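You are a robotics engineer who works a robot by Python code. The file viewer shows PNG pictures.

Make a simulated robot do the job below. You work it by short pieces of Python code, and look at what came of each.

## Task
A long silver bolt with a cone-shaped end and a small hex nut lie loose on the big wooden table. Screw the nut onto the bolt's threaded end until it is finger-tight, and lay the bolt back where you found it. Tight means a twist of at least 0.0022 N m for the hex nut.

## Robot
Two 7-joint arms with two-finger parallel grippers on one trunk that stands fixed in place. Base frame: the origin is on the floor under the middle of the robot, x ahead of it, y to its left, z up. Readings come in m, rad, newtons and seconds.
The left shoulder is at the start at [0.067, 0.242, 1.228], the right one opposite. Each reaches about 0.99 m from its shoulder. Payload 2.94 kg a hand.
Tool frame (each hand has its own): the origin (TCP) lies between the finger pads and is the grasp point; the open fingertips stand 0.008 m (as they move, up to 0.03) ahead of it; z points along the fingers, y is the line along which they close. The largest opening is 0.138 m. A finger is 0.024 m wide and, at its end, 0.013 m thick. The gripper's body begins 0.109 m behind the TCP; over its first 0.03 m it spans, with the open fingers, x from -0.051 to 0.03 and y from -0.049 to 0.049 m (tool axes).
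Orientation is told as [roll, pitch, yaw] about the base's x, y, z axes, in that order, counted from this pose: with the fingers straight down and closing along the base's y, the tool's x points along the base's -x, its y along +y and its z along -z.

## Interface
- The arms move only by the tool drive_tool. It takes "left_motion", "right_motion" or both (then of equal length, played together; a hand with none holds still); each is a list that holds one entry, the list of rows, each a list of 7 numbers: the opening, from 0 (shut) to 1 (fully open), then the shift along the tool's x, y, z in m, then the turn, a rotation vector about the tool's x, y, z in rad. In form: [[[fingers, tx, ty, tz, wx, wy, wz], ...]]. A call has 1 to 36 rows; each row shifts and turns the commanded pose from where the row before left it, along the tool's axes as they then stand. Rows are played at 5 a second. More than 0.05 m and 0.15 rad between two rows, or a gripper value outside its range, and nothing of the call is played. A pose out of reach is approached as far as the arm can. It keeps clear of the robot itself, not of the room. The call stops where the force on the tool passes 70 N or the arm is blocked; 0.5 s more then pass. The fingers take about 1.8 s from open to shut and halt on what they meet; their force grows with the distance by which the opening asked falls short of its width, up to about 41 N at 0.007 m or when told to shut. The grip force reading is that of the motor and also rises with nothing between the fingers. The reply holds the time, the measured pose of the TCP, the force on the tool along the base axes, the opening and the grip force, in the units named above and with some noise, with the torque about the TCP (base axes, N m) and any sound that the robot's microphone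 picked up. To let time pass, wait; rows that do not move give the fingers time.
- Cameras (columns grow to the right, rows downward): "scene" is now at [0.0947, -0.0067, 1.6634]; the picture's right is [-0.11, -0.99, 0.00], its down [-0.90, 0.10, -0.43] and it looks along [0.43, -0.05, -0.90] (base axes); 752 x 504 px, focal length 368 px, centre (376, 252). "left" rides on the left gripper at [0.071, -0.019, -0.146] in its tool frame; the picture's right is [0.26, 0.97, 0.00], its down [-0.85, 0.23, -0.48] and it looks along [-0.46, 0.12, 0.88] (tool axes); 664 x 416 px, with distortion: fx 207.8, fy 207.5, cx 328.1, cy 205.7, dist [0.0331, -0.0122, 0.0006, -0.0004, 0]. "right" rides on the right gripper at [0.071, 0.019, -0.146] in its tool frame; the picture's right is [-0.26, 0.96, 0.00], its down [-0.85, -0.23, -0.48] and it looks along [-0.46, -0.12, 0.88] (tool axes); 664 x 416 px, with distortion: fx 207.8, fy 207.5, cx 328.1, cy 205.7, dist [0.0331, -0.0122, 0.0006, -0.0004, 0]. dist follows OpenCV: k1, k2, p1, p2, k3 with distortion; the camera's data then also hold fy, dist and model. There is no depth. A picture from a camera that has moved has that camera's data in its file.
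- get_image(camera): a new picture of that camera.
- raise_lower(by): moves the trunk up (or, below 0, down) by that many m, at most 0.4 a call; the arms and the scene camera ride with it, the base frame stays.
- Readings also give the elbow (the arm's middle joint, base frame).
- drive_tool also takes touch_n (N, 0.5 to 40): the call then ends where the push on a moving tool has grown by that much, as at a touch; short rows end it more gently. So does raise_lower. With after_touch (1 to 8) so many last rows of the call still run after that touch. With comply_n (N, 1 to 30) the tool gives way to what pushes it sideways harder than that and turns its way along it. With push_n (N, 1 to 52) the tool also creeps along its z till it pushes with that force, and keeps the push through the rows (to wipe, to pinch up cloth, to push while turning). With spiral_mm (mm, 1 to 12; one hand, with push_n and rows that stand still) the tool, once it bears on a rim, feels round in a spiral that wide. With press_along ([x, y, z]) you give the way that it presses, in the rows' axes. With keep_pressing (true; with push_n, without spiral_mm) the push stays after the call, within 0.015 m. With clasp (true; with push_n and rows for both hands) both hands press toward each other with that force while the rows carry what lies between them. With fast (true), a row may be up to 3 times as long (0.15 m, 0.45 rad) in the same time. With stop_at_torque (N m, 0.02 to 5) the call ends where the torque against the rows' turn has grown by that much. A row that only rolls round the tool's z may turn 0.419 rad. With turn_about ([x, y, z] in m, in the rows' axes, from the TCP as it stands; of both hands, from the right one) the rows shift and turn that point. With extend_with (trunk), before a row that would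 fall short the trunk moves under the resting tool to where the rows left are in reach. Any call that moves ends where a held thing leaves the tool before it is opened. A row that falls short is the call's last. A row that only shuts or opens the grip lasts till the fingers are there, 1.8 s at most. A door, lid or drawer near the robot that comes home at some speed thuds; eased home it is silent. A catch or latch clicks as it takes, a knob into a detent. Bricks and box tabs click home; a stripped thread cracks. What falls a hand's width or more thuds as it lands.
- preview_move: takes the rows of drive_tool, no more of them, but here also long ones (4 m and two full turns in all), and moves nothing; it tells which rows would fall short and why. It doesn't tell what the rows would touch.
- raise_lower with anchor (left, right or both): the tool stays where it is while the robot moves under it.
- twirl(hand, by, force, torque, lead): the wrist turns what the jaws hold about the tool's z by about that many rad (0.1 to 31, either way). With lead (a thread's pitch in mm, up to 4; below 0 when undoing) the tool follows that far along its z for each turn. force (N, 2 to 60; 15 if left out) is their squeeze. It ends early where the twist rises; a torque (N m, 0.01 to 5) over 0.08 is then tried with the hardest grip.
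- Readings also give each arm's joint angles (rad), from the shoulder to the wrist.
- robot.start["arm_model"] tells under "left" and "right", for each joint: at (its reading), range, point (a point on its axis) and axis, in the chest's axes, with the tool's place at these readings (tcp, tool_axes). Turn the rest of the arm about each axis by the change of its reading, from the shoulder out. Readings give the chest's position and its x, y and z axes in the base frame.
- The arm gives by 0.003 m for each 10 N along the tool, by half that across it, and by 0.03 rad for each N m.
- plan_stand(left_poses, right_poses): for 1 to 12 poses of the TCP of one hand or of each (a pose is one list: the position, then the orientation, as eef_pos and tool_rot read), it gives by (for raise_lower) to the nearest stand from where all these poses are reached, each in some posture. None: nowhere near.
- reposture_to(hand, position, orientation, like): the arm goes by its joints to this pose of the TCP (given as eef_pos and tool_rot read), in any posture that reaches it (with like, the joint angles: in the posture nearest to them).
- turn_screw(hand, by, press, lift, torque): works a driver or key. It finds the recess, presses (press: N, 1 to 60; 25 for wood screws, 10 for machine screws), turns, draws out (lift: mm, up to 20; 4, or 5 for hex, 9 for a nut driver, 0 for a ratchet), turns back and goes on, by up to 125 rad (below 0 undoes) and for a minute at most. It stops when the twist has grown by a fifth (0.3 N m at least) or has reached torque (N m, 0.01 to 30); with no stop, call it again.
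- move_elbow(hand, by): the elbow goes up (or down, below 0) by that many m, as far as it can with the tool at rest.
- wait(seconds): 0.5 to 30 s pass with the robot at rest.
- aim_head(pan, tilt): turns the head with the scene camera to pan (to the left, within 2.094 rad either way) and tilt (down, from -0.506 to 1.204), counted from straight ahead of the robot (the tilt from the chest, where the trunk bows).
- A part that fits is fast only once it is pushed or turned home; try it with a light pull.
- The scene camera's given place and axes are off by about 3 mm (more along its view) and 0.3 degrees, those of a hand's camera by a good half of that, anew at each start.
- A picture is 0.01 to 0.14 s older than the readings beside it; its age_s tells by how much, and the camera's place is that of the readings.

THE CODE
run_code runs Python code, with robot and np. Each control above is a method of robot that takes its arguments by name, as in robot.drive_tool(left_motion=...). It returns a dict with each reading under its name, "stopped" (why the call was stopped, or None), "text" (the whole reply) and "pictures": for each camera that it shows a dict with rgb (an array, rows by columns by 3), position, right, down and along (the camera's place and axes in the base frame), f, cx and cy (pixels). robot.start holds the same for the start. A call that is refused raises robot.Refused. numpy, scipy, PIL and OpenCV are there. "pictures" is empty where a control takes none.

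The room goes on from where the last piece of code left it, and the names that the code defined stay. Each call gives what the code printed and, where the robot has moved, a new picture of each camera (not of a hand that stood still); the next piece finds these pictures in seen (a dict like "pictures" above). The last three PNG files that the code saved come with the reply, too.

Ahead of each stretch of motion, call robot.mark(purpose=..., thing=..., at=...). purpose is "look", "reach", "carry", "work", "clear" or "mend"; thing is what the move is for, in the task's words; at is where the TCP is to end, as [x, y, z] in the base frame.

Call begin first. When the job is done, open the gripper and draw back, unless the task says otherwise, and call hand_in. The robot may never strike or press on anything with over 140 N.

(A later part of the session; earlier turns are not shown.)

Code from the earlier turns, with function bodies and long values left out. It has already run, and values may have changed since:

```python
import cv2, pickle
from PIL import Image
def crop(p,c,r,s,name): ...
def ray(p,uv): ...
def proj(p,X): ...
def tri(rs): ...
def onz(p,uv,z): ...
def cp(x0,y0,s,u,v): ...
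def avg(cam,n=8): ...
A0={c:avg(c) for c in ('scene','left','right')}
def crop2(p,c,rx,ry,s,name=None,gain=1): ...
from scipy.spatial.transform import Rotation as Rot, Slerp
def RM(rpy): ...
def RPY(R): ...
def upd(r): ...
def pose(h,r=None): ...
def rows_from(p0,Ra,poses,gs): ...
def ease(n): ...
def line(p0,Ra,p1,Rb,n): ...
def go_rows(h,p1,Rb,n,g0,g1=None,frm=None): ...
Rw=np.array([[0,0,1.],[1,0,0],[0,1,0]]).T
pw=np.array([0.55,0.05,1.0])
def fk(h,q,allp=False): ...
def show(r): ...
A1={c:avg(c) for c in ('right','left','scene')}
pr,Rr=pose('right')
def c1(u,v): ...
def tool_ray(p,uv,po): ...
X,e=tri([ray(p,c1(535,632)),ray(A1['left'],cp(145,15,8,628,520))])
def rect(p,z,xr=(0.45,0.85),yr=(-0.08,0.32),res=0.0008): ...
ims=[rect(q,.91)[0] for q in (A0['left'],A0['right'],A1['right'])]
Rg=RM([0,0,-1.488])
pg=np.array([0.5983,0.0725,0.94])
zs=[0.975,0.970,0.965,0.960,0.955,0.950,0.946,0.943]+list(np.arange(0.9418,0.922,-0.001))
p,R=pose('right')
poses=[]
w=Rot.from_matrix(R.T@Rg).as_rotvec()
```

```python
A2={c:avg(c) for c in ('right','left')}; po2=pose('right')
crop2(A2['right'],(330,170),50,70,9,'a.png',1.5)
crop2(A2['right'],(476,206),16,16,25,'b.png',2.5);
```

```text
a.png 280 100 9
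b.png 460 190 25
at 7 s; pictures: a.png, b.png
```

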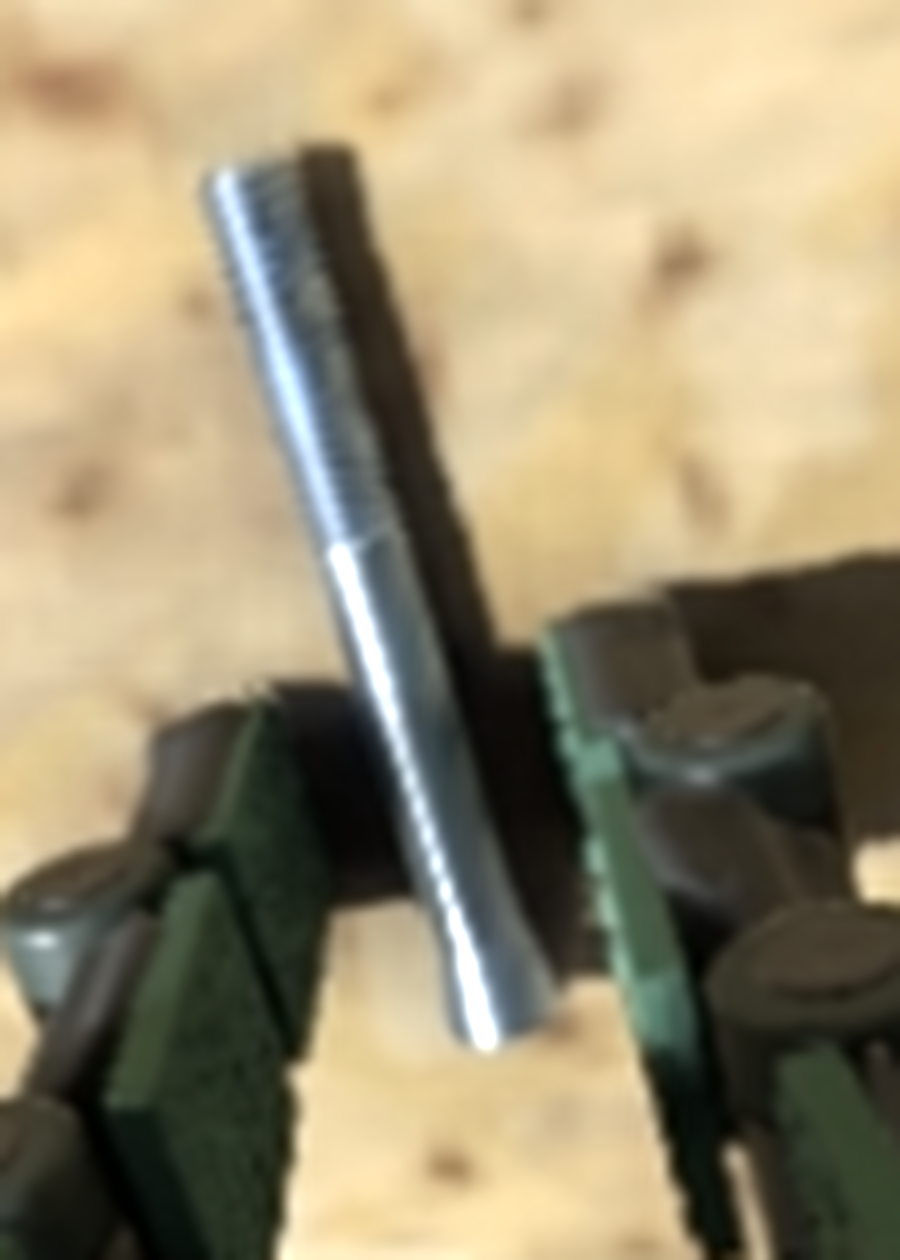

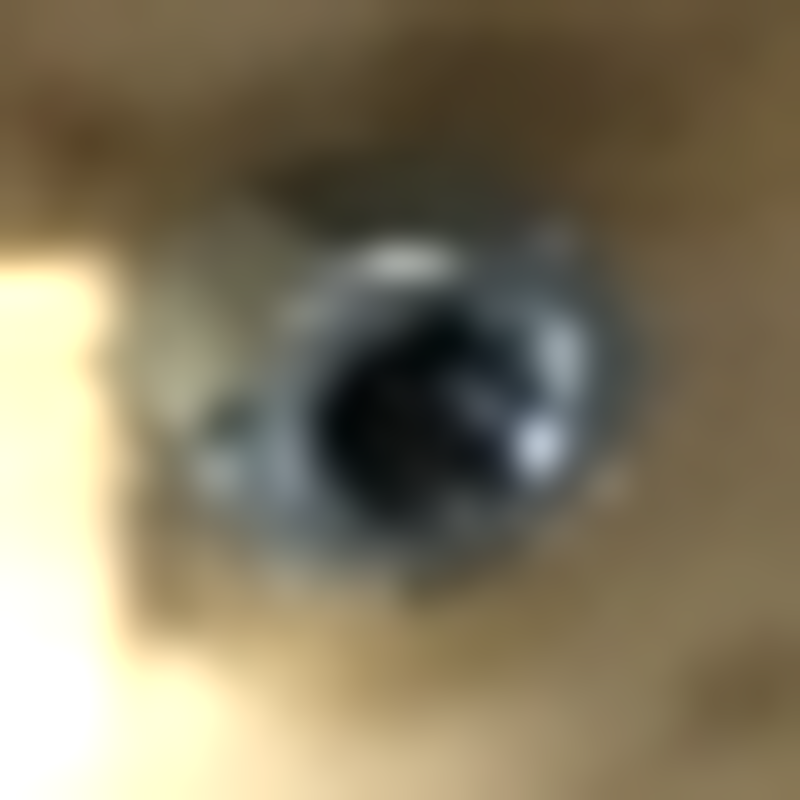

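```python
rows=[[0.16,0,0,-0.0013,0,0,0],[0.12,0,0,0,0,0,0],[0.08,0,0,0,0,0,0],[0,0,0,0,0,0,0],[0,0,0,0,0,0,0]]
rows=[[0.2,0,0,-0.0013,0,0,0],[0,0,0,0,0,0,0],[0,0,0,0,0,0,0]]
r=show(robot.drive_tool(right_motion=[rows]))
po_grasp=pose('right')
A3={c:avg(c,6) for c in ('right','left')}
crop2(A3['right'],(330,170),50,70,9,'a.png',1.5);
```

```text
clock: 8.7
left_eef_pos: [0.652, 0.2713, 1.2044]
left_tool_rot: [0.001, 0.001, -0.001]
left_force: [0.0, 0.3, 0.3]
left_mean force: [0.08, -0.31, 0.04]
left_moment: [-0.02, 0.06, 0.03]
left_opening: 0.1381
left_grip_force: 0.1
left_joint angles: [1.641, 0.998, -0.913, 1.435, 1.717, -2.011, 0.852]
left_elbow: [0.3769, 0.4427, 1.3119]
right_eef_pos: [0.5997, 0.0741, 0.94]
right_tool_rot: [0.002, 0.001, -1.489]
right_force: [-0.2, -0.2, 0.5]
right_mean force: [-0.35, -0.24, -0.32]
right_moment: [0.01, -0.02, 0.01]
right_opening: 0.0093
right_grip_force: 40.5
right_joint angles: [1.676, 0.396, -1.48, 1.08, -1.421, 1.419, -0.651]
right_elbow: [0.4414, -0.2324, 1.2463]
right joints allow a turn about the tool's z of: [3.665, -2.269]
trunk travel left (down, up): [-0.379, 0.355]
chest position: [0.0256, 0.0013, 1.208]
chest axes: [[0.9977, 0.0, -0.068], [0.0, 1.0, -0.0002], [0.068, 0.0002, 0.9977]]
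head pan, tilt: [-0.108, 1.122]
a.png 280 100 9
at 9 s; pictures: scene, right, a.png
```

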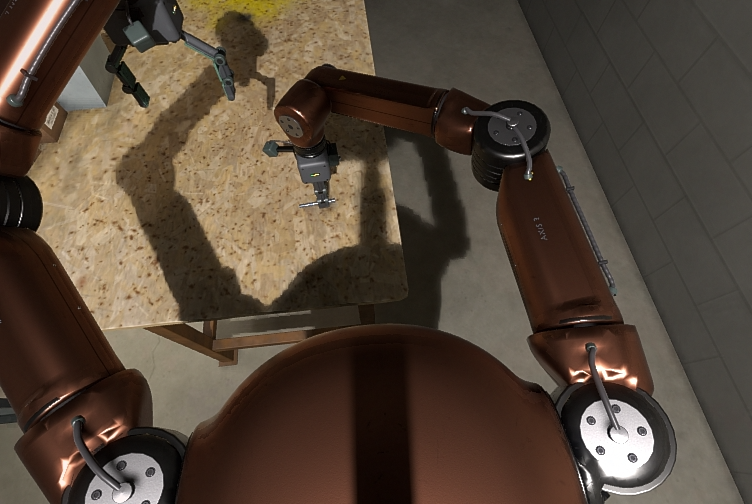

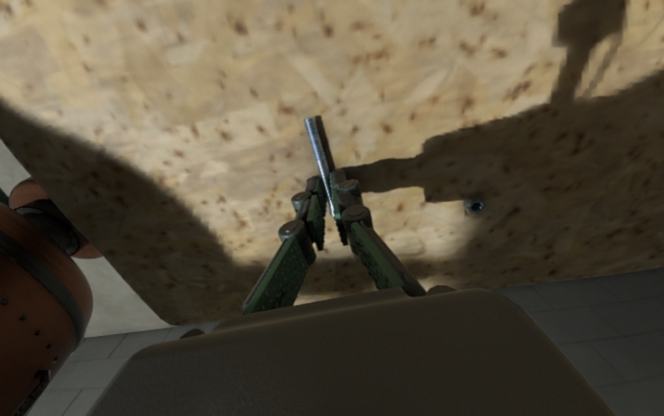

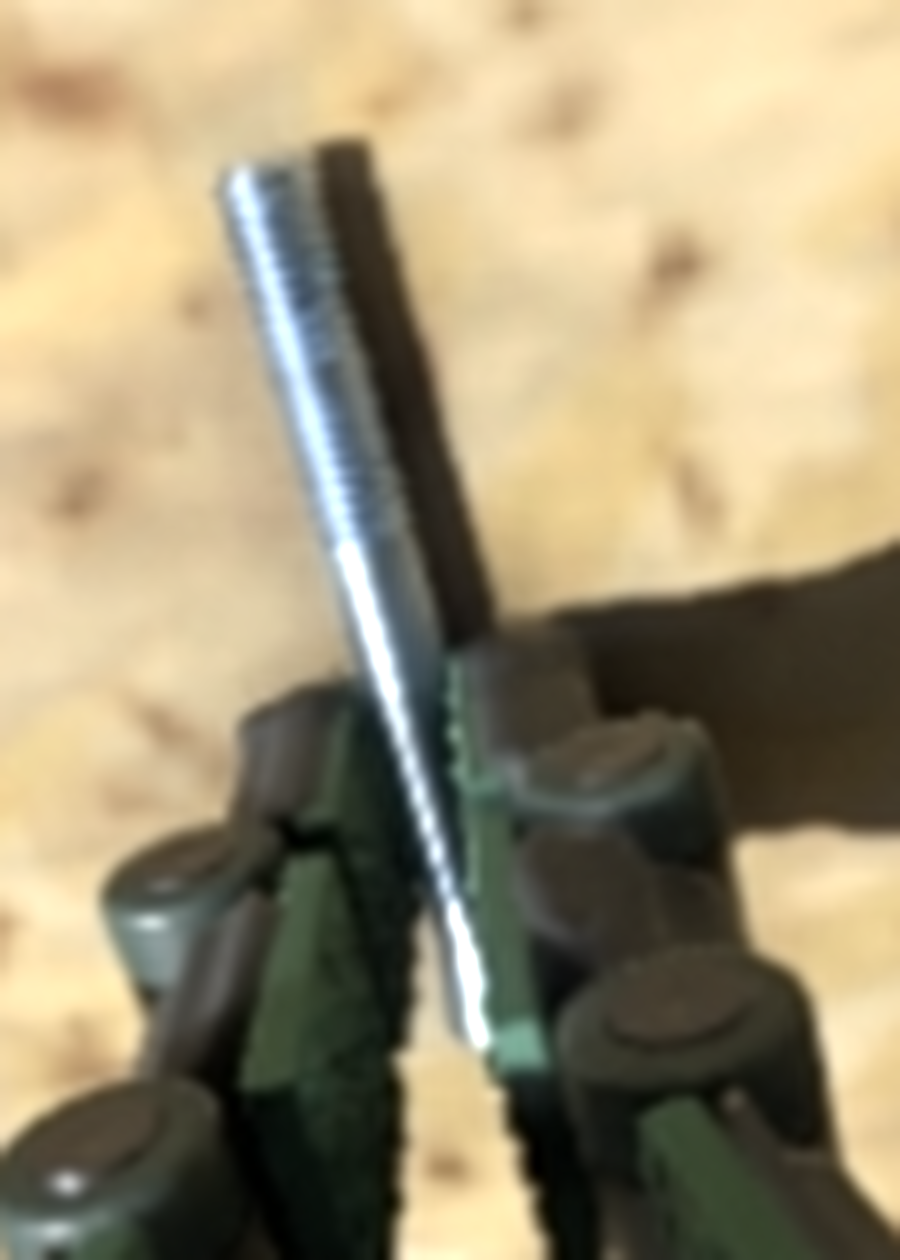

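```python
V=np.array([onz(A2['right'],cp(460,190,25,*uv),.918) for uv in [(550,235),(655,360),(615,480),(400,590),(205,480),(320,260)]])
cn=onz(A2['right'],cp(460,190,25,440,410),.918); print(cn)
print([(round(np.degrees(np.arctan2(v[1]-cn[1],v[0]-cn[0]))),round(1000*np.linalg.norm(v-cn),1)) for v in V])
def bez(ps,t):
    ps=[np.array(x,float) for x in ps]
    while len(ps)>1: ps=[a+(b-a)*t for a,b in zip(ps[:-1],ps[1:])]
    return ps[0]
def curve(pts,Ra,Rb,n,r0=0.,r1=1.):
    w=Rot.from_matrix(Ra.T@Rb).as_rotvec(); out=[]
    for t,s in zip(np.arange(1,n+1)/n,ease(n)):
        a=np.clip((t-r0)/(r1-r0),0,1); a=.5-.5*np.cos(np.pi*a)
        out.append((bez(pts,s),Ra@Rot.from_rotvec(w*a).as_matrix()))
    return out
Rw2=Rw@Rot.from_rotvec([0,0.0135,0]).as_matrix(); print(Rw2@[1,0,.0135])
p,R=pose('right')
rows=rows_from(p,R,curve([p,p+[0,0,.065],pw],R,Rw2,22,0.15,1),[0]*22)
print(robot.preview_move(right_motion=[rows])['text'])
robot.mark(purpose='carry',thing='long silver bolt',at=[float(x) for x in pw])
r=show(robot.drive_tool(right_motion=[rows]))
```

```text
[0.727  0.0324 0.918 ]
[(68, np.float64(7.2)), (6, np.float64(7.2)), (-32, np.float64(7.8)), (-92, np.float64(7.6)), (-169, np.float64(8.0)), (125, np.float64(8.7))]
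[ 0.     -0.      1.0001]
every row is in reach
clock: 13.5
left_eef_pos: [0.6518, 0.271, 1.2045]
left_tool_rot: [0.001, 0.001, -0.001]
left_force: [-0.5, 0.1, -0.4]
left_moment: [0.03, 0.0, 0.03]
left_opening: 0.1381
left_grip_force: 0.2
left_joint angles: [1.641, 0.998, -0.913, 1.435, 1.717, -2.011, 0.852]
left_elbow: [0.3753, 0.441, 1.3087]
right_eef_pos: [0.5494, 0.0484, 1.0019]
right_tool_rot: [2.861, 1.561, 1.29]
right_force: [-0.2, 0.0, -1.5]
right_moment: [-0.02, -0.02, -0.01]
right_opening: 0.0093
right_grip_force: 40.4
right_joint angles: [0.613, 0.583, -0.688, 1.522, -0.787, 0.866, -1.555]
right_elbow: [0.2698, -0.4136, 0.9473]
right joints allow a turn about the tool's z of: [5.934, -1.571]
trunk travel left (down, up): [-0.379, 0.355]
chest position: [0.0254, 0.001, 1.208]
chest axes: [[0.9977, 0.0, -0.0678], [0.0, 1.0, 0.0], [0.0678, 0.0, 0.9977]]
head pan, tilt: [-0.108, 1.122]
at 13 s; pictures: scene, right
```

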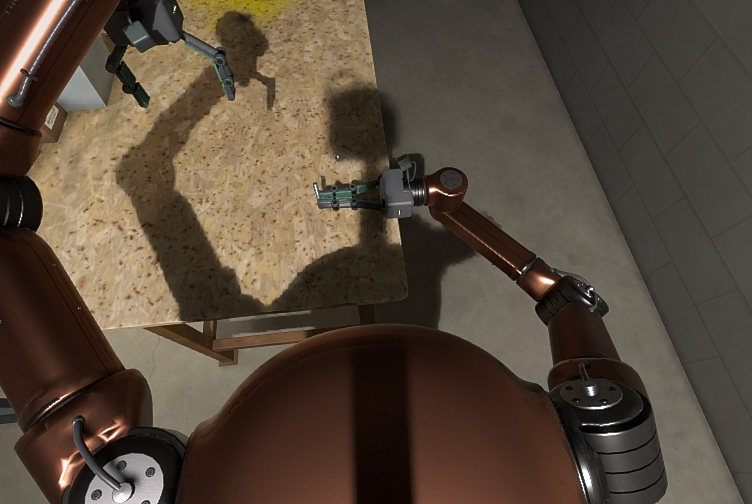

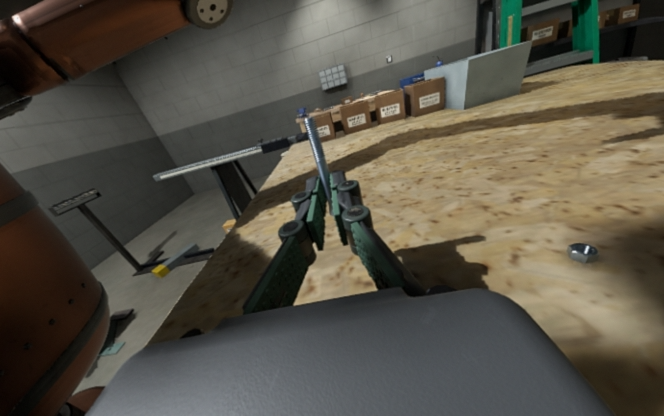

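```python
A4={c:avg(c,8) for c in ('right','left','scene')}
def hexpts(c,a,r=0.00825):
    return np.array([c+[r*np.cos(a+k*np.pi/3),r*np.sin(a+k*np.pi/3),0] for k in range(6)])
def overlay(p,c,rx,ry,s,polys,gain=1.5):
    o,x0,y0=crop2(p,c,rx,ry,s,None,gain); o2=o.copy()
    for P3,col in polys:
        uv=(proj(p,P3)-[x0,y0]+.5)*s
        cv2.polylines(o2,[np.round(uv*16).astype(np.int32)],True,col,1,cv2.LINE_AA,4)
    return np.hstack([o,o2])
c=np.array([0.7272,0.0322,0.91]);a=np.radians(12)
pol=[(hexpts(c,a),(255,255,0)),(hexpts(c+[0,0,.0083],a),(255,0,0))]
Image.fromarray(np.vstack([overlay(A4['right'],(583,252),22,15,16,pol),overlay(A2['right'],(476,206),22,15,16,pol,2.5)])).save('a.png')
crop2(A4['right'],(330,170),50,70,9,'b.png',1.3);
```

```text
b.png 280 100 9
at 13 s; pictures: a.png, b.png
```

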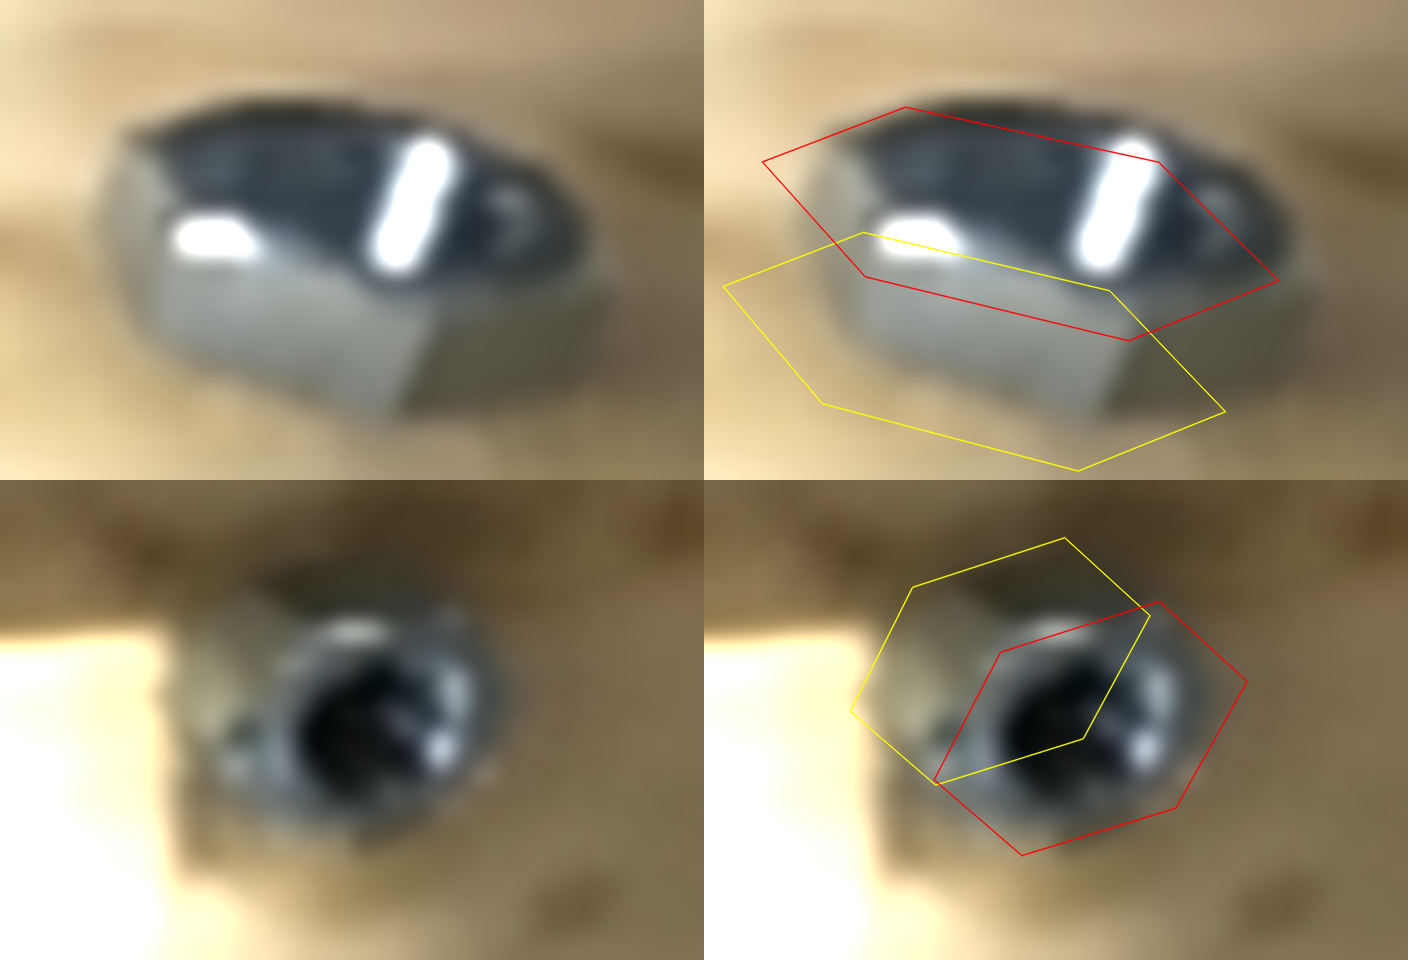

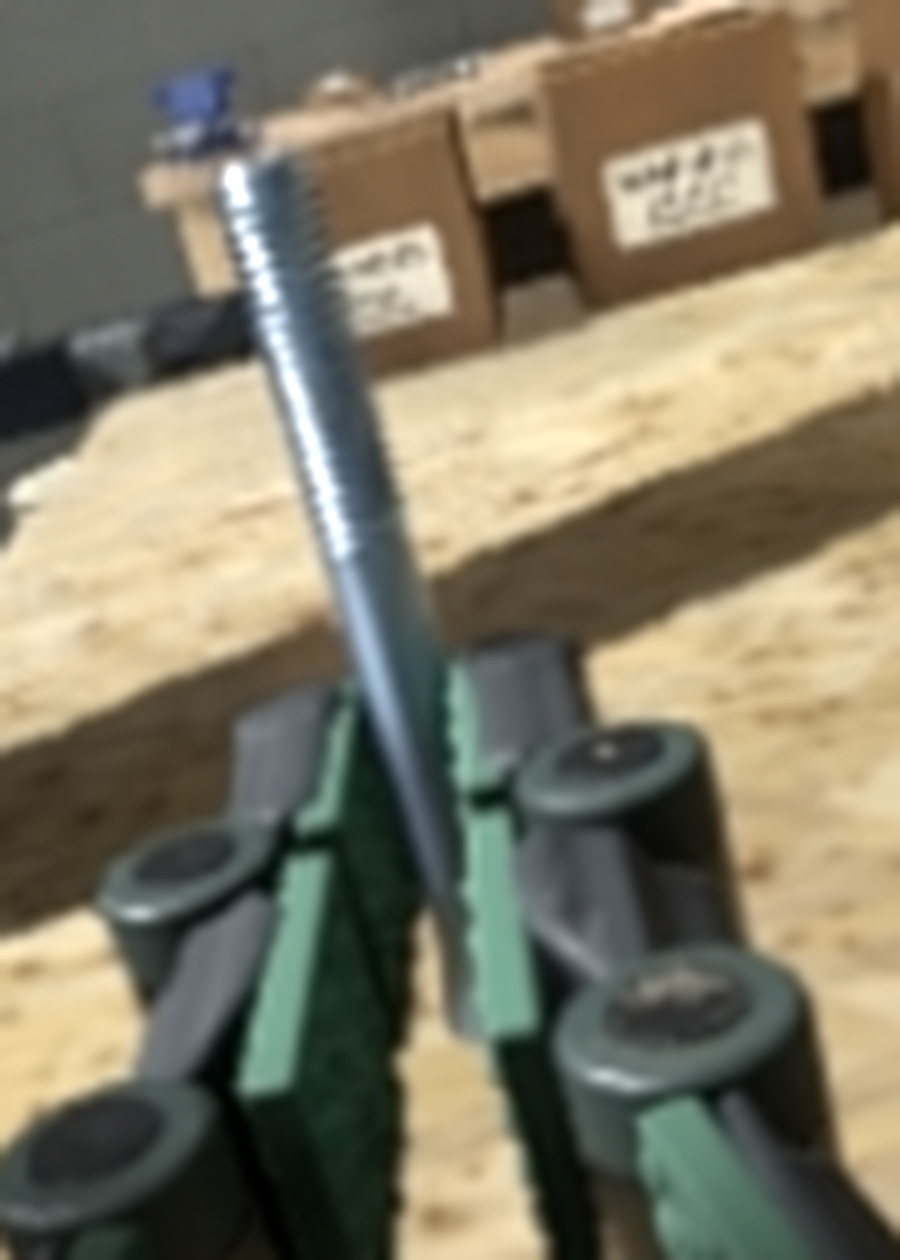

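```python
Rn=RM([0,0,np.radians(12)]); pn=np.array([0.729,0.032,0.94])
rows=go_rows('left',pn+[0,0,.025],Rn,18,1.0,0.2)
print(robot.preview_move(left_motion=[rows])['text'])
robot.mark(purpose='reach',thing='hex nut',at=[float(x) for x in pn])
r=show(robot.drive_tool(left_motion=[rows]))
```

```text
every row is in reach
clock: 17.6
left_eef_pos: [0.7307, 0.0316, 0.9663]
left_tool_rot: [0.002, -0.004, 0.206]
left_force: [0.5, 1.2, 1.4]
left_moment: [0.01, 0.0, 0.01]
left_opening: 0.0274
left_grip_force: 0.1
left_joint angles: [1.632, 0.426, -1.346, 1.028, 1.63, -1.524, 1.129]
left_elbow: [0.4427, 0.2456, 1.2382]
right_eef_pos: [0.5496, 0.0482, 1.0019]
right_tool_rot: [2.85, 1.561, 1.274]
right_force: [-0.2, 1.0, -0.5]
right_moment: [0.01, 0.0, -0.01]
right_opening: 0.0093
right_grip_force: 40.9
right_joint angles: [0.611, 0.583, -0.689, 1.518, -0.787, 0.867, -1.559]
right_elbow: [0.2687, -0.414, 0.95]
left joints allow a turn about the tool's z of: [4.014, -1.92]
trunk travel left (down, up): [-0.379, 0.355]
chest position: [0.0242, -0.0014, 1.2094]
chest axes: [[0.9978, 0.0, -0.0669], [0.0, 1.0, 0.0], [0.0669, 0.0, 0.9978]]
head pan, tilt: [-0.108, 1.122]
at 18 s; pictures: scene, left
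```

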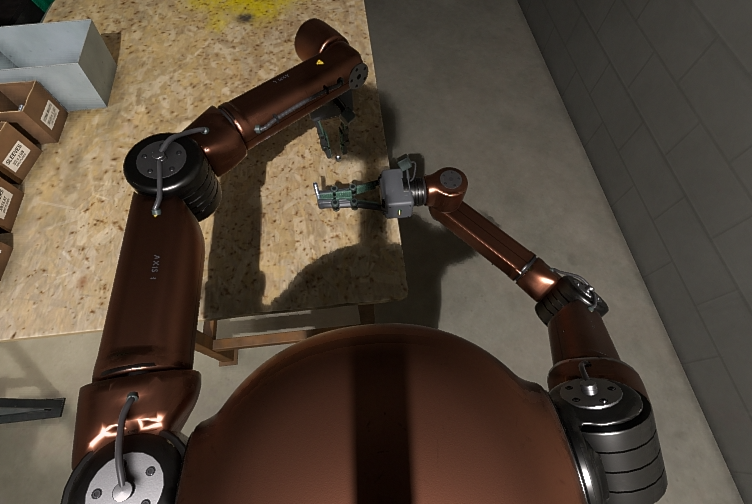

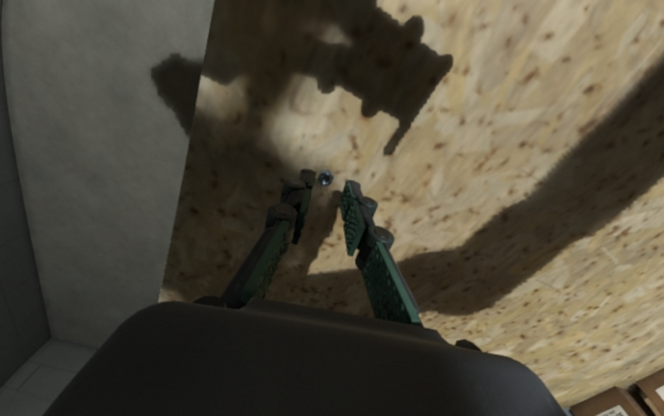

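```python
A5={c:avg(c,8) for c in ('left','right')}; po5=pose('left')
crop2(A5['left'],(328,195),45,45,11,'a.png',1.8)
crop2(A5['right'],(590,215),65,60,8,'b.png',1.4)
from scipy.optimize import least_squares
def feat(im):
    g=np.log(im.mean(2)+8); return (cv2.GaussianBlur(g,(0,0),1.6)-cv2.GaussianBlur(g,(0,0),5)).astype(np.float32)
XR=(0.36,0.95);YR=(-0.09,0.45)
def rect2(p):
    im,P3,uv=rect(p,.91,XR,YR); h,w=p['rgb'].shape[:2]
    D=P3-p['position']; cz=(D@p['along'])/np.linalg.norm(D,axis=2)
    ok=(uv[...,0]>3)&(uv[...,0]<w-4)&(uv[...,1]>3)&(uv[...,1]<h-4)&(cz>0.48)
    return feat(np.clip(im,0,255)),P3,uv,ok
def match(pa,pb,ra,rb,hw=18,sr=16,step=22,thr=.8):
    fa,P3,uva,oka=ra; fb,_,uvb,okb=rb; out=[]
    for i in range(hw+sr,fa.shape[0]-hw-sr-1,step):
        for j in range(hw+sr,fa.shape[1]-hw-sr-1,step):
            if not(oka[i-hw:i+hw+1,j-hw:j+hw+1].all() and okb[i-hw-sr:i+hw+sr+1,j-hw-sr:j+hw+sr+1].all()): continue
            T=fa[i-hw:i+hw+1,j-hw:j+hw+1]
            if T.std()>0.06 or T.std()<0.012: continue
            m=cv2.matchTemplate(fb[i-hw-sr:i+hw+sr+1,j-hw-sr:j+hw+sr+1],T,cv2.TM_CCOEFF_NORMED)
            a,b=np.unravel_index(m.argmax(),m.shape)
            if m[a,b]<thr or a in(0,2*sr) or b in(0,2*sr): continue
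            da=.5*(m[a-1,b]-m[a+1,b])/(m[a-1,b]-2*m[a,b]+m[a+1,b]); db=.5*(m[a,b-1]-m[a,b+1])/(m[a,b-1]-2*m[a,b]+m[a,b+1])
            X=P3[i,j]-0.0008*np.array([a-sr+da,b-sr+db,0])
            out.append((P3[i,j],X))
    return np.array(out)
views=[('left',A0['left']),('right',A0['right']),('right',A1['right']),('right',A2['right']),('right',A4['right']),('left',A5['left'])]
RR=[rect2(v[1]) for v in views]
M={}
for a in range(len(views)):
    for b in range(a+1,len(views)):
        m=match(views[a][1],views[b][1],RR[a],RR[b])
        if len(m)>4: M[a,b]=m; print(a,b,len(m),1000*np.median(m[:,1]-m[:,0],0))
def camR(p): return np.stack([p['right'],p['down'],p['along']],1)
def corr(p,x):
    C=camR(p); C2=C@Rot.from_rotvec(x[3:6]).as_matrix(); q=dict(p)
    q['position']=p['position']+C@x[:3]; q['right'],q['down'],q['along']=C2.T; return q
def hit(p,x,X,z):
    C=camR(p); d=(X-p['position'])@C@Rot.from_rotvec(x[3:6]).as_matrix().T@C.T; o=p['position']+C@x[:3]
    return o+d*((z-o[2])/d[:,2:3])
sg=np.array([.0016,.0016,.0025,.003,.003,.003]); sv=np.array([.0002]*3+[.0005]*3)
def res(x,pr_=False):
    cx={'left':x[:6],'right':x[6:12]}; z=.91+x[12]; xv=x[13:].reshape(-1,6); out=[x[:6]/sg,x[6:12]/sg,[x[12]/.002],(xv/sv).ravel()]
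    for (a,b),m in M.items():
        e=(hit(views[a][1],cx[views[a][0]]+xv[a],m[:,0],z)-hit(views[b][1],cx[views[b][0]]+xv[b],m[:,1],z))[:,:2]
        if pr_: print(a,b,1000*np.median(abs(e),0))
        out.append(e.ravel()/.0005)
    return np.concatenate(out)
sol=least_squares(res,np.zeros(13+6*len(views)),loss='soft_l1',x_scale=1e-3)
res(sol.x,True); print(1000*sol.x[:13]); print(1000*sol.x[13:].reshape(-1,6))
print(1000*np.sqrt(np.diag(np.linalg.inv(sol.jac.T@sol.jac)))[:13])
CX={'left':sol.x[:6],'right':sol.x[6:12]}
```

```text
a.png 283 150 11
b.png 525 155 8
0 1 370 [-2.371  -0.9645  0.    ]
0 2 89 [-1.6028  1.764   0.    ]
0 3 77 [-1.9786  2.0713  0.    ]
0 4 260 [2.9125 6.3493 0.    ]
0 5 204 [ 0.108  -0.0828  0.    ]
1 2 84 [0.7297 2.3321 0.    ]
1 3 70 [0.5455 2.3113 0.    ]
1 4 269 [5.1262 7.777  0.    ]
1 5 174 [2.4117 0.8688 0.    ]
2 3 193 [0.0565 0.126  0.    ]
2 4 61 [2.623  3.3538 0.    ]
2 5 75 [ 2.2012 -1.9731  0.    ]
3 4 39 [2.7688 3.3803 0.    ]
3 5 56 [ 3.0612 -2.0605  0.    ]
4 5 136 [-2.0738 -6.7359  0.    ]
0 1 [0.083  0.0826]
0 2 [0.0751 0.0829]
0 3 [0.1045 0.113 ]
0 4 [0.1256 0.1735]
0 5 [0.0666 0.0912]
1 2 [0.0993 0.0702]
1 3 [0.1349 0.1046]
1 4 [0.1343 0.1642]
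1 5 [0.0982 0.1137]
2 3 [0.0558 0.053 ]
2 4 [0.1469 0.1003]
2 5 [0.0858 0.0865]
3 4 [0.1358 0.0878]
3 5 [0.0743 0.0795]
4 5 [0.1227 0.2106]
[ 0.9116 -0.2007  0.0363  0.021  -2.9142  0.5707  1.6241  1.0641 -1.3557
 -4.086  -1.2584 -1.1737  0.8087]
[[-0.1703 -0.1761  0.8741 -0.1382 -0.1619 -0.1591]
 [-0.0354  0.0868 -0.2326  0.52   -0.3547 -0.0343]
 [ 0.08   -0.0524  0.3376  0.053   0.3665  1.6568]
 [ 0.3575 -0.0893 -0.0753 -1.3253  0.2574 -1.0107]
 [-0.9976  0.0704  0.0434 -0.0125 -0.3165 -0.0267]
 [ 0.2018  0.1689 -0.8539  0.1388  0.0977  0.1774]]
[0.3356 0.3202 1.2107 0.4555 0.5275 0.588  0.3791 0.1663 0.2717 0.4014
 0.3657 0.4843 0.2123]
at 18 s; pictures: a.png, b.png
```

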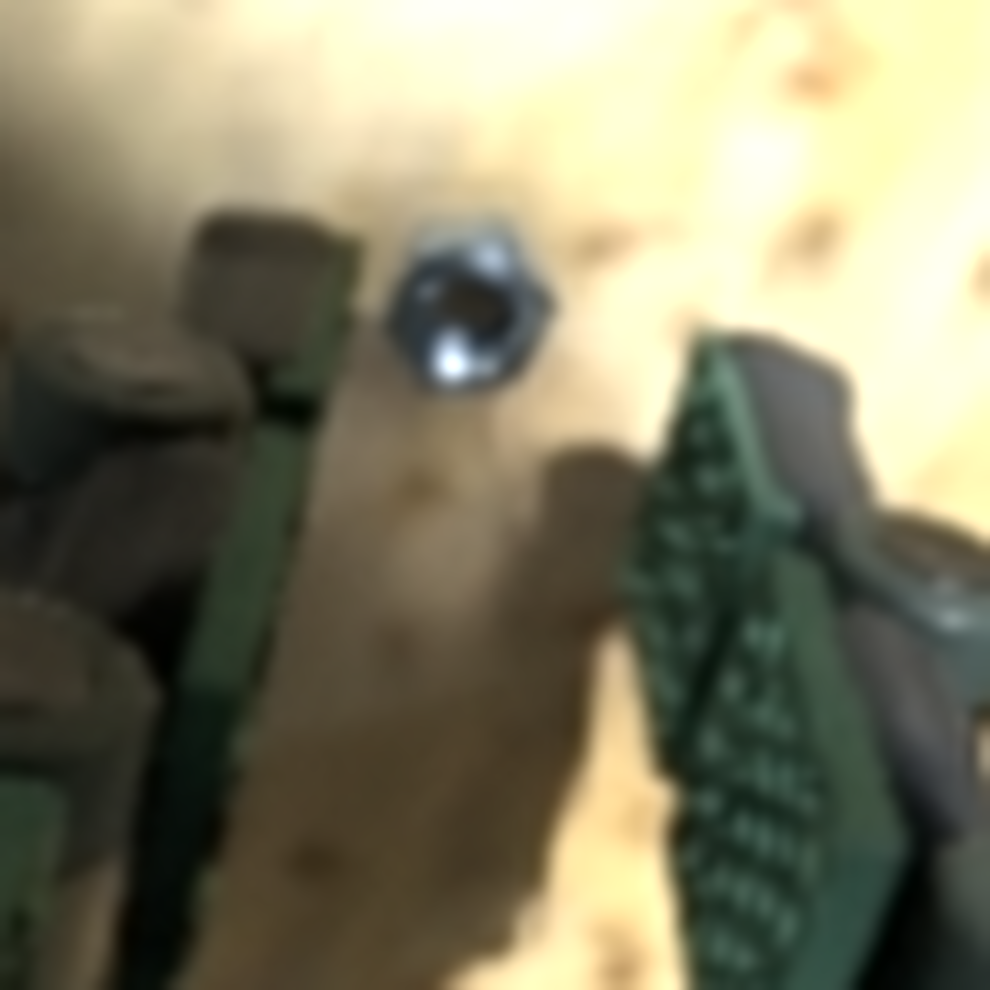

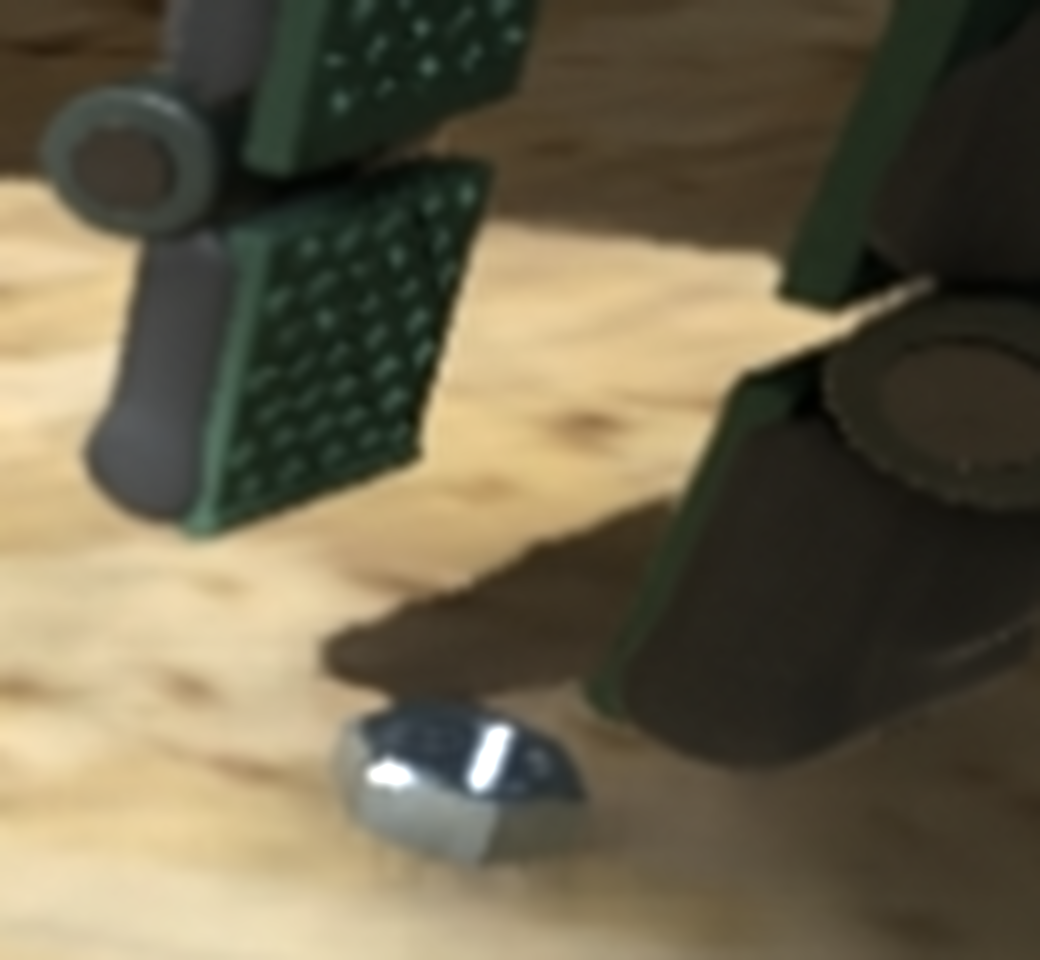

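```python
ZT=.91+sol.x[12]; xv=sol.x[13:].reshape(-1,6)
L5=corr(A5['left'],CX['left']+xv[5]); R4=corr(A4['right'],CX['right']+xv[4]); R2=corr(A2['right'],CX['right']+xv[3]); R5=corr(A5['right'],CX['right'])
print(tri([ray(L5,cp(283,150,11,469,315)),ray(R2,cp(460,190,25,440,412)),ray(R4,cp(561,237,16,360,200))]))
for uv in [(130,145),(195,250),(440,315),(605,285)]: print(onz(R4,cp(561,237,16,*uv),ZT+.006))
for uv in [(150,335),(388,425),(570,380)]: print(onz(R4,cp(561,237,16,*uv),ZT+.0005))
cn=onz(L5,cp(283,150,11,469,315),ZT+.0065); print(cn)
c=np.array([cn[0],cn[1],ZT])
outs=[]
for a in (12,):
    pol=[(hexpts(c,np.radians(a),.0075),(255,255,0)),(hexpts(c+[0,0,.0062],np.radians(a),.0075),(255,0,0))]
    outs+=[overlay(R4,(583,252),22,13,16,pol),overlay(R2,(476,206),22,13,16,pol,2.5),overlay(L5,(325,178),22,13,16,pol,1.6)]
Image.fromarray(np.vstack(outs)).save('a.png')
def pads(po,w,z0=0.006,z1=0.029):
    return [(np.array([po[0]+po[1]@[x,s*w/2,z] for x,z in((-.012,z0),(.012,z0),(.012,z1),(-.012,z1))]),(255,0,0)) for s in(-1,1)]
Image.fromarray(np.vstack([overlay(L5,(328,195),44,30,8,pads(po5,.0274),1.8),overlay(R5,(590,215),88,50,4,pads(po5,.0274))])).save('b.png')
```

```text
(array([0.7293, 0.0301, 0.9185]), [0.0002, 0.0003, 0.0002])
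[0.7259 0.0372 0.9168]
[0.7225 0.0303 0.9168]
[0.7273 0.0243 0.9168]
[0.7343 0.0242 0.9168]
[0.7219 0.0304 0.9113]
[0.7255 0.0232 0.9113]
[0.734  0.0238 0.9113]
[0.7295 0.0303 0.9173]
Traceback (most recent call last):
  File "code17", line 16, in <module>
    Image.fromarray(np.vstack([overlay(L5,(328,195),44,30,8,pads(po5,.0274),1.8),overlay(R5,(590,215),88,50,4,pads(po5,.0274))])).save('b.png')
                    ~~~~~~~~~^^^^^^^^^^^^^^^^^^^^^^^^^^^^^^^^^^^^^^^^^^^^^^^^^^^^^^^^^^^^^^^^^^^^^^^^^^^^^^^^^^^^^^^^^^^^^^^^^^^
ValueError: all the input array dimensions except for the concatenation axis must match exactly, but along dimension 1, the array at index 0 has size 1408 and the array at index 1 has size 1296
at 18 s; pictures: a.png
```

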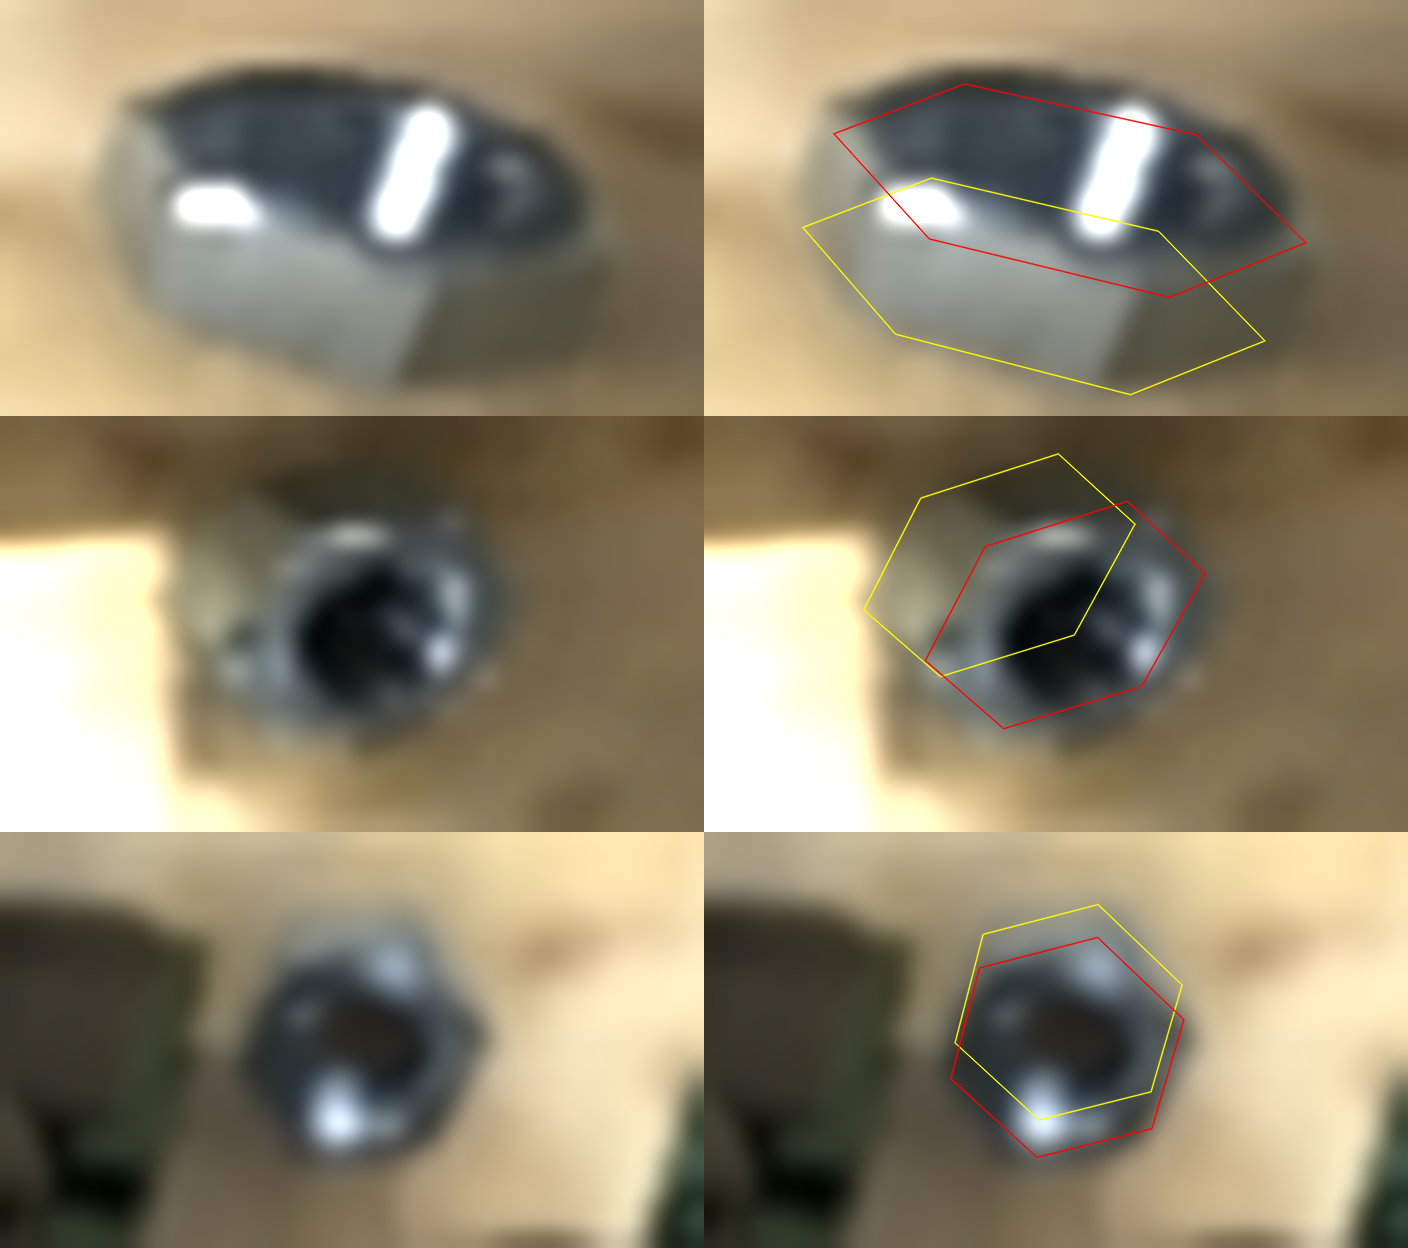

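```python
c=np.array([0.7293,0.0302,ZT]);a=3
pol=[(hexpts(c+[0,0,.0005],np.radians(a),.0082),(255,255,0)),(hexpts(c+[0,0,.0075],np.radians(a),.0082),(255,0,0))]
Image.fromarray(np.vstack([overlay(R4,(583,252),22,13,16,pol),overlay(R2,(476,206),22,13,16,pol,2.5),overlay(L5,(325,178),22,13,16,pol,1.6)])).save('a.png')
Image.fromarray(np.vstack([overlay(L5,(328,195),44,30,8,pads(po5,.0274),1.8),overlay(R5,(574,215),88,50,4,pads(po5,.0274))])).save('b.png')
```

```text
at 18 s; pictures: a.png, b.png
```

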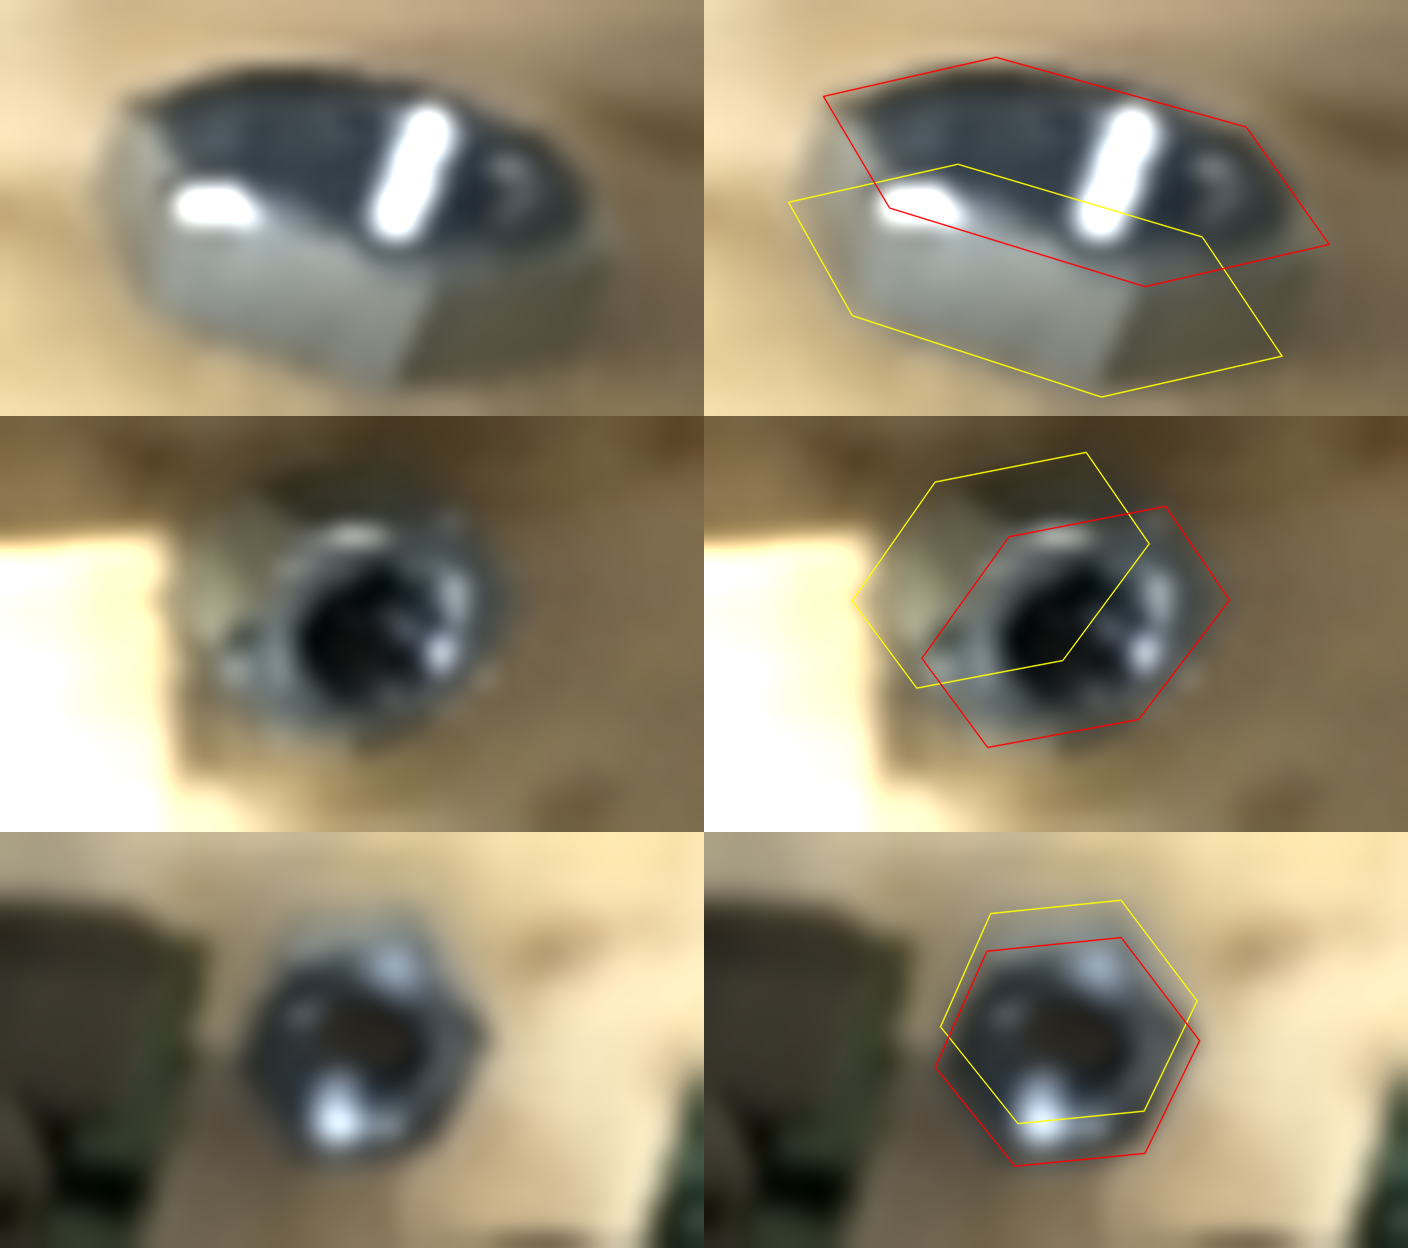

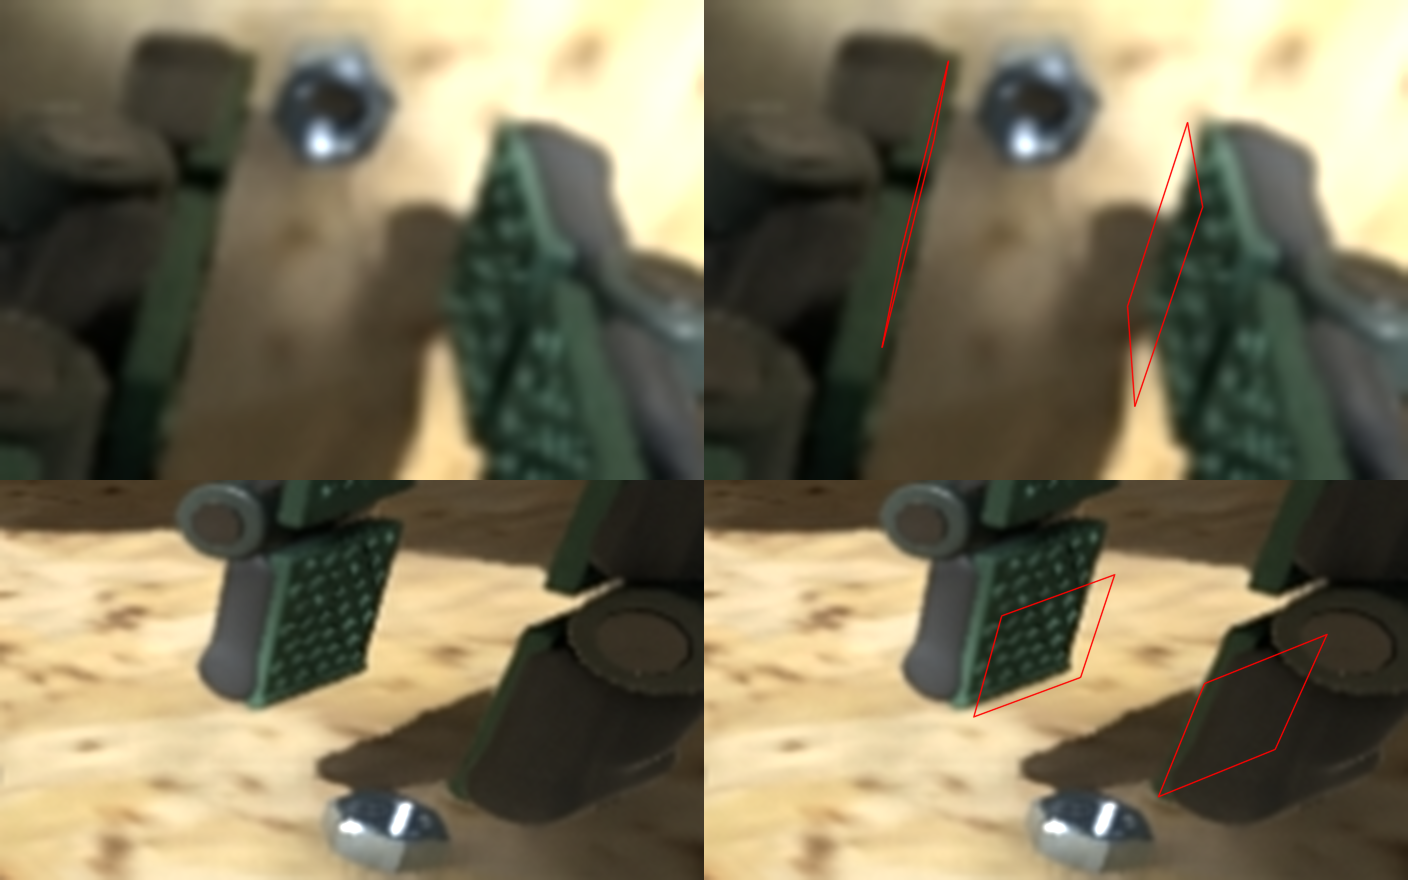

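```python
def meas(n=6):
    rs=[robot.get_image(camera='scene') for i in range(n)]
    return rs
r_=robot.get_image(camera='left'); print(r_.keys())
Rn=RM([0,0,np.radians(3)]); pn=np.array([0.7293,0.0293,0.9403])
r=show(robot.drive_tool(left_motion=[go_rows('left',pn,Rn,10,0.2)],touch_n=3))
A6={c:avg(c,6) for c in ('left','right')}; po6=pose('left')
L6=corr(A6['left'],CX['left']);R6=corr(A6['right'],CX['right'])
Image.fromarray(np.vstack([overlay(L6,(328,195),44,30,8,pads(po6,.0274)+pol,1.8),overlay(R6,(574,235),88,50,4,pads(po6,.0274)+pol)])).save('b.png')
```

```text
dict_keys(['stopped', 'text', 'taken', 'pictures'])
clock: 19.9
left_eef_pos: [0.728, 0.0303, 0.94]
left_tool_rot: [-0.003, 0.002, 0.057]
left_force: [-0.9, 0.8, 1.3]
left_moment: [-0.01, 0.01, -0.02]
left_opening: 0.0274
left_grip_force: 0.1
left_joint angles: [1.595, 0.41, -1.349, 1.021, 1.606, -1.496, 0.979]
left_elbow: [0.442, 0.2473, 1.2218]
right_eef_pos: [0.5496, 0.0481, 1.002]
right_tool_rot: [2.848, 1.559, 1.273]
right_force: [-1.1, 0.2, -0.6]
right_moment: [-0.02, 0.01, -0.01]
right_opening: 0.0093
right_grip_force: 40.6
right_joint angles: [0.611, 0.583, -0.689, 1.518, -0.787, 0.867, -1.559]
right_elbow: [0.2687, -0.414, 0.95]
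left joints allow a turn about the tool's z of: [3.84, -2.094]
trunk travel left (down, up): [-0.379, 0.355]
chest position: [0.0241, -0.0015, 1.2094]
chest axes: [[0.9978, 0.0, -0.0669], [0.0, 1.0, 0.0001], [0.0669, -0.0001, 0.9978]]
head pan, tilt: [-0.108, 1.122]
at 20 s; pictures: scene, left, b.png
```

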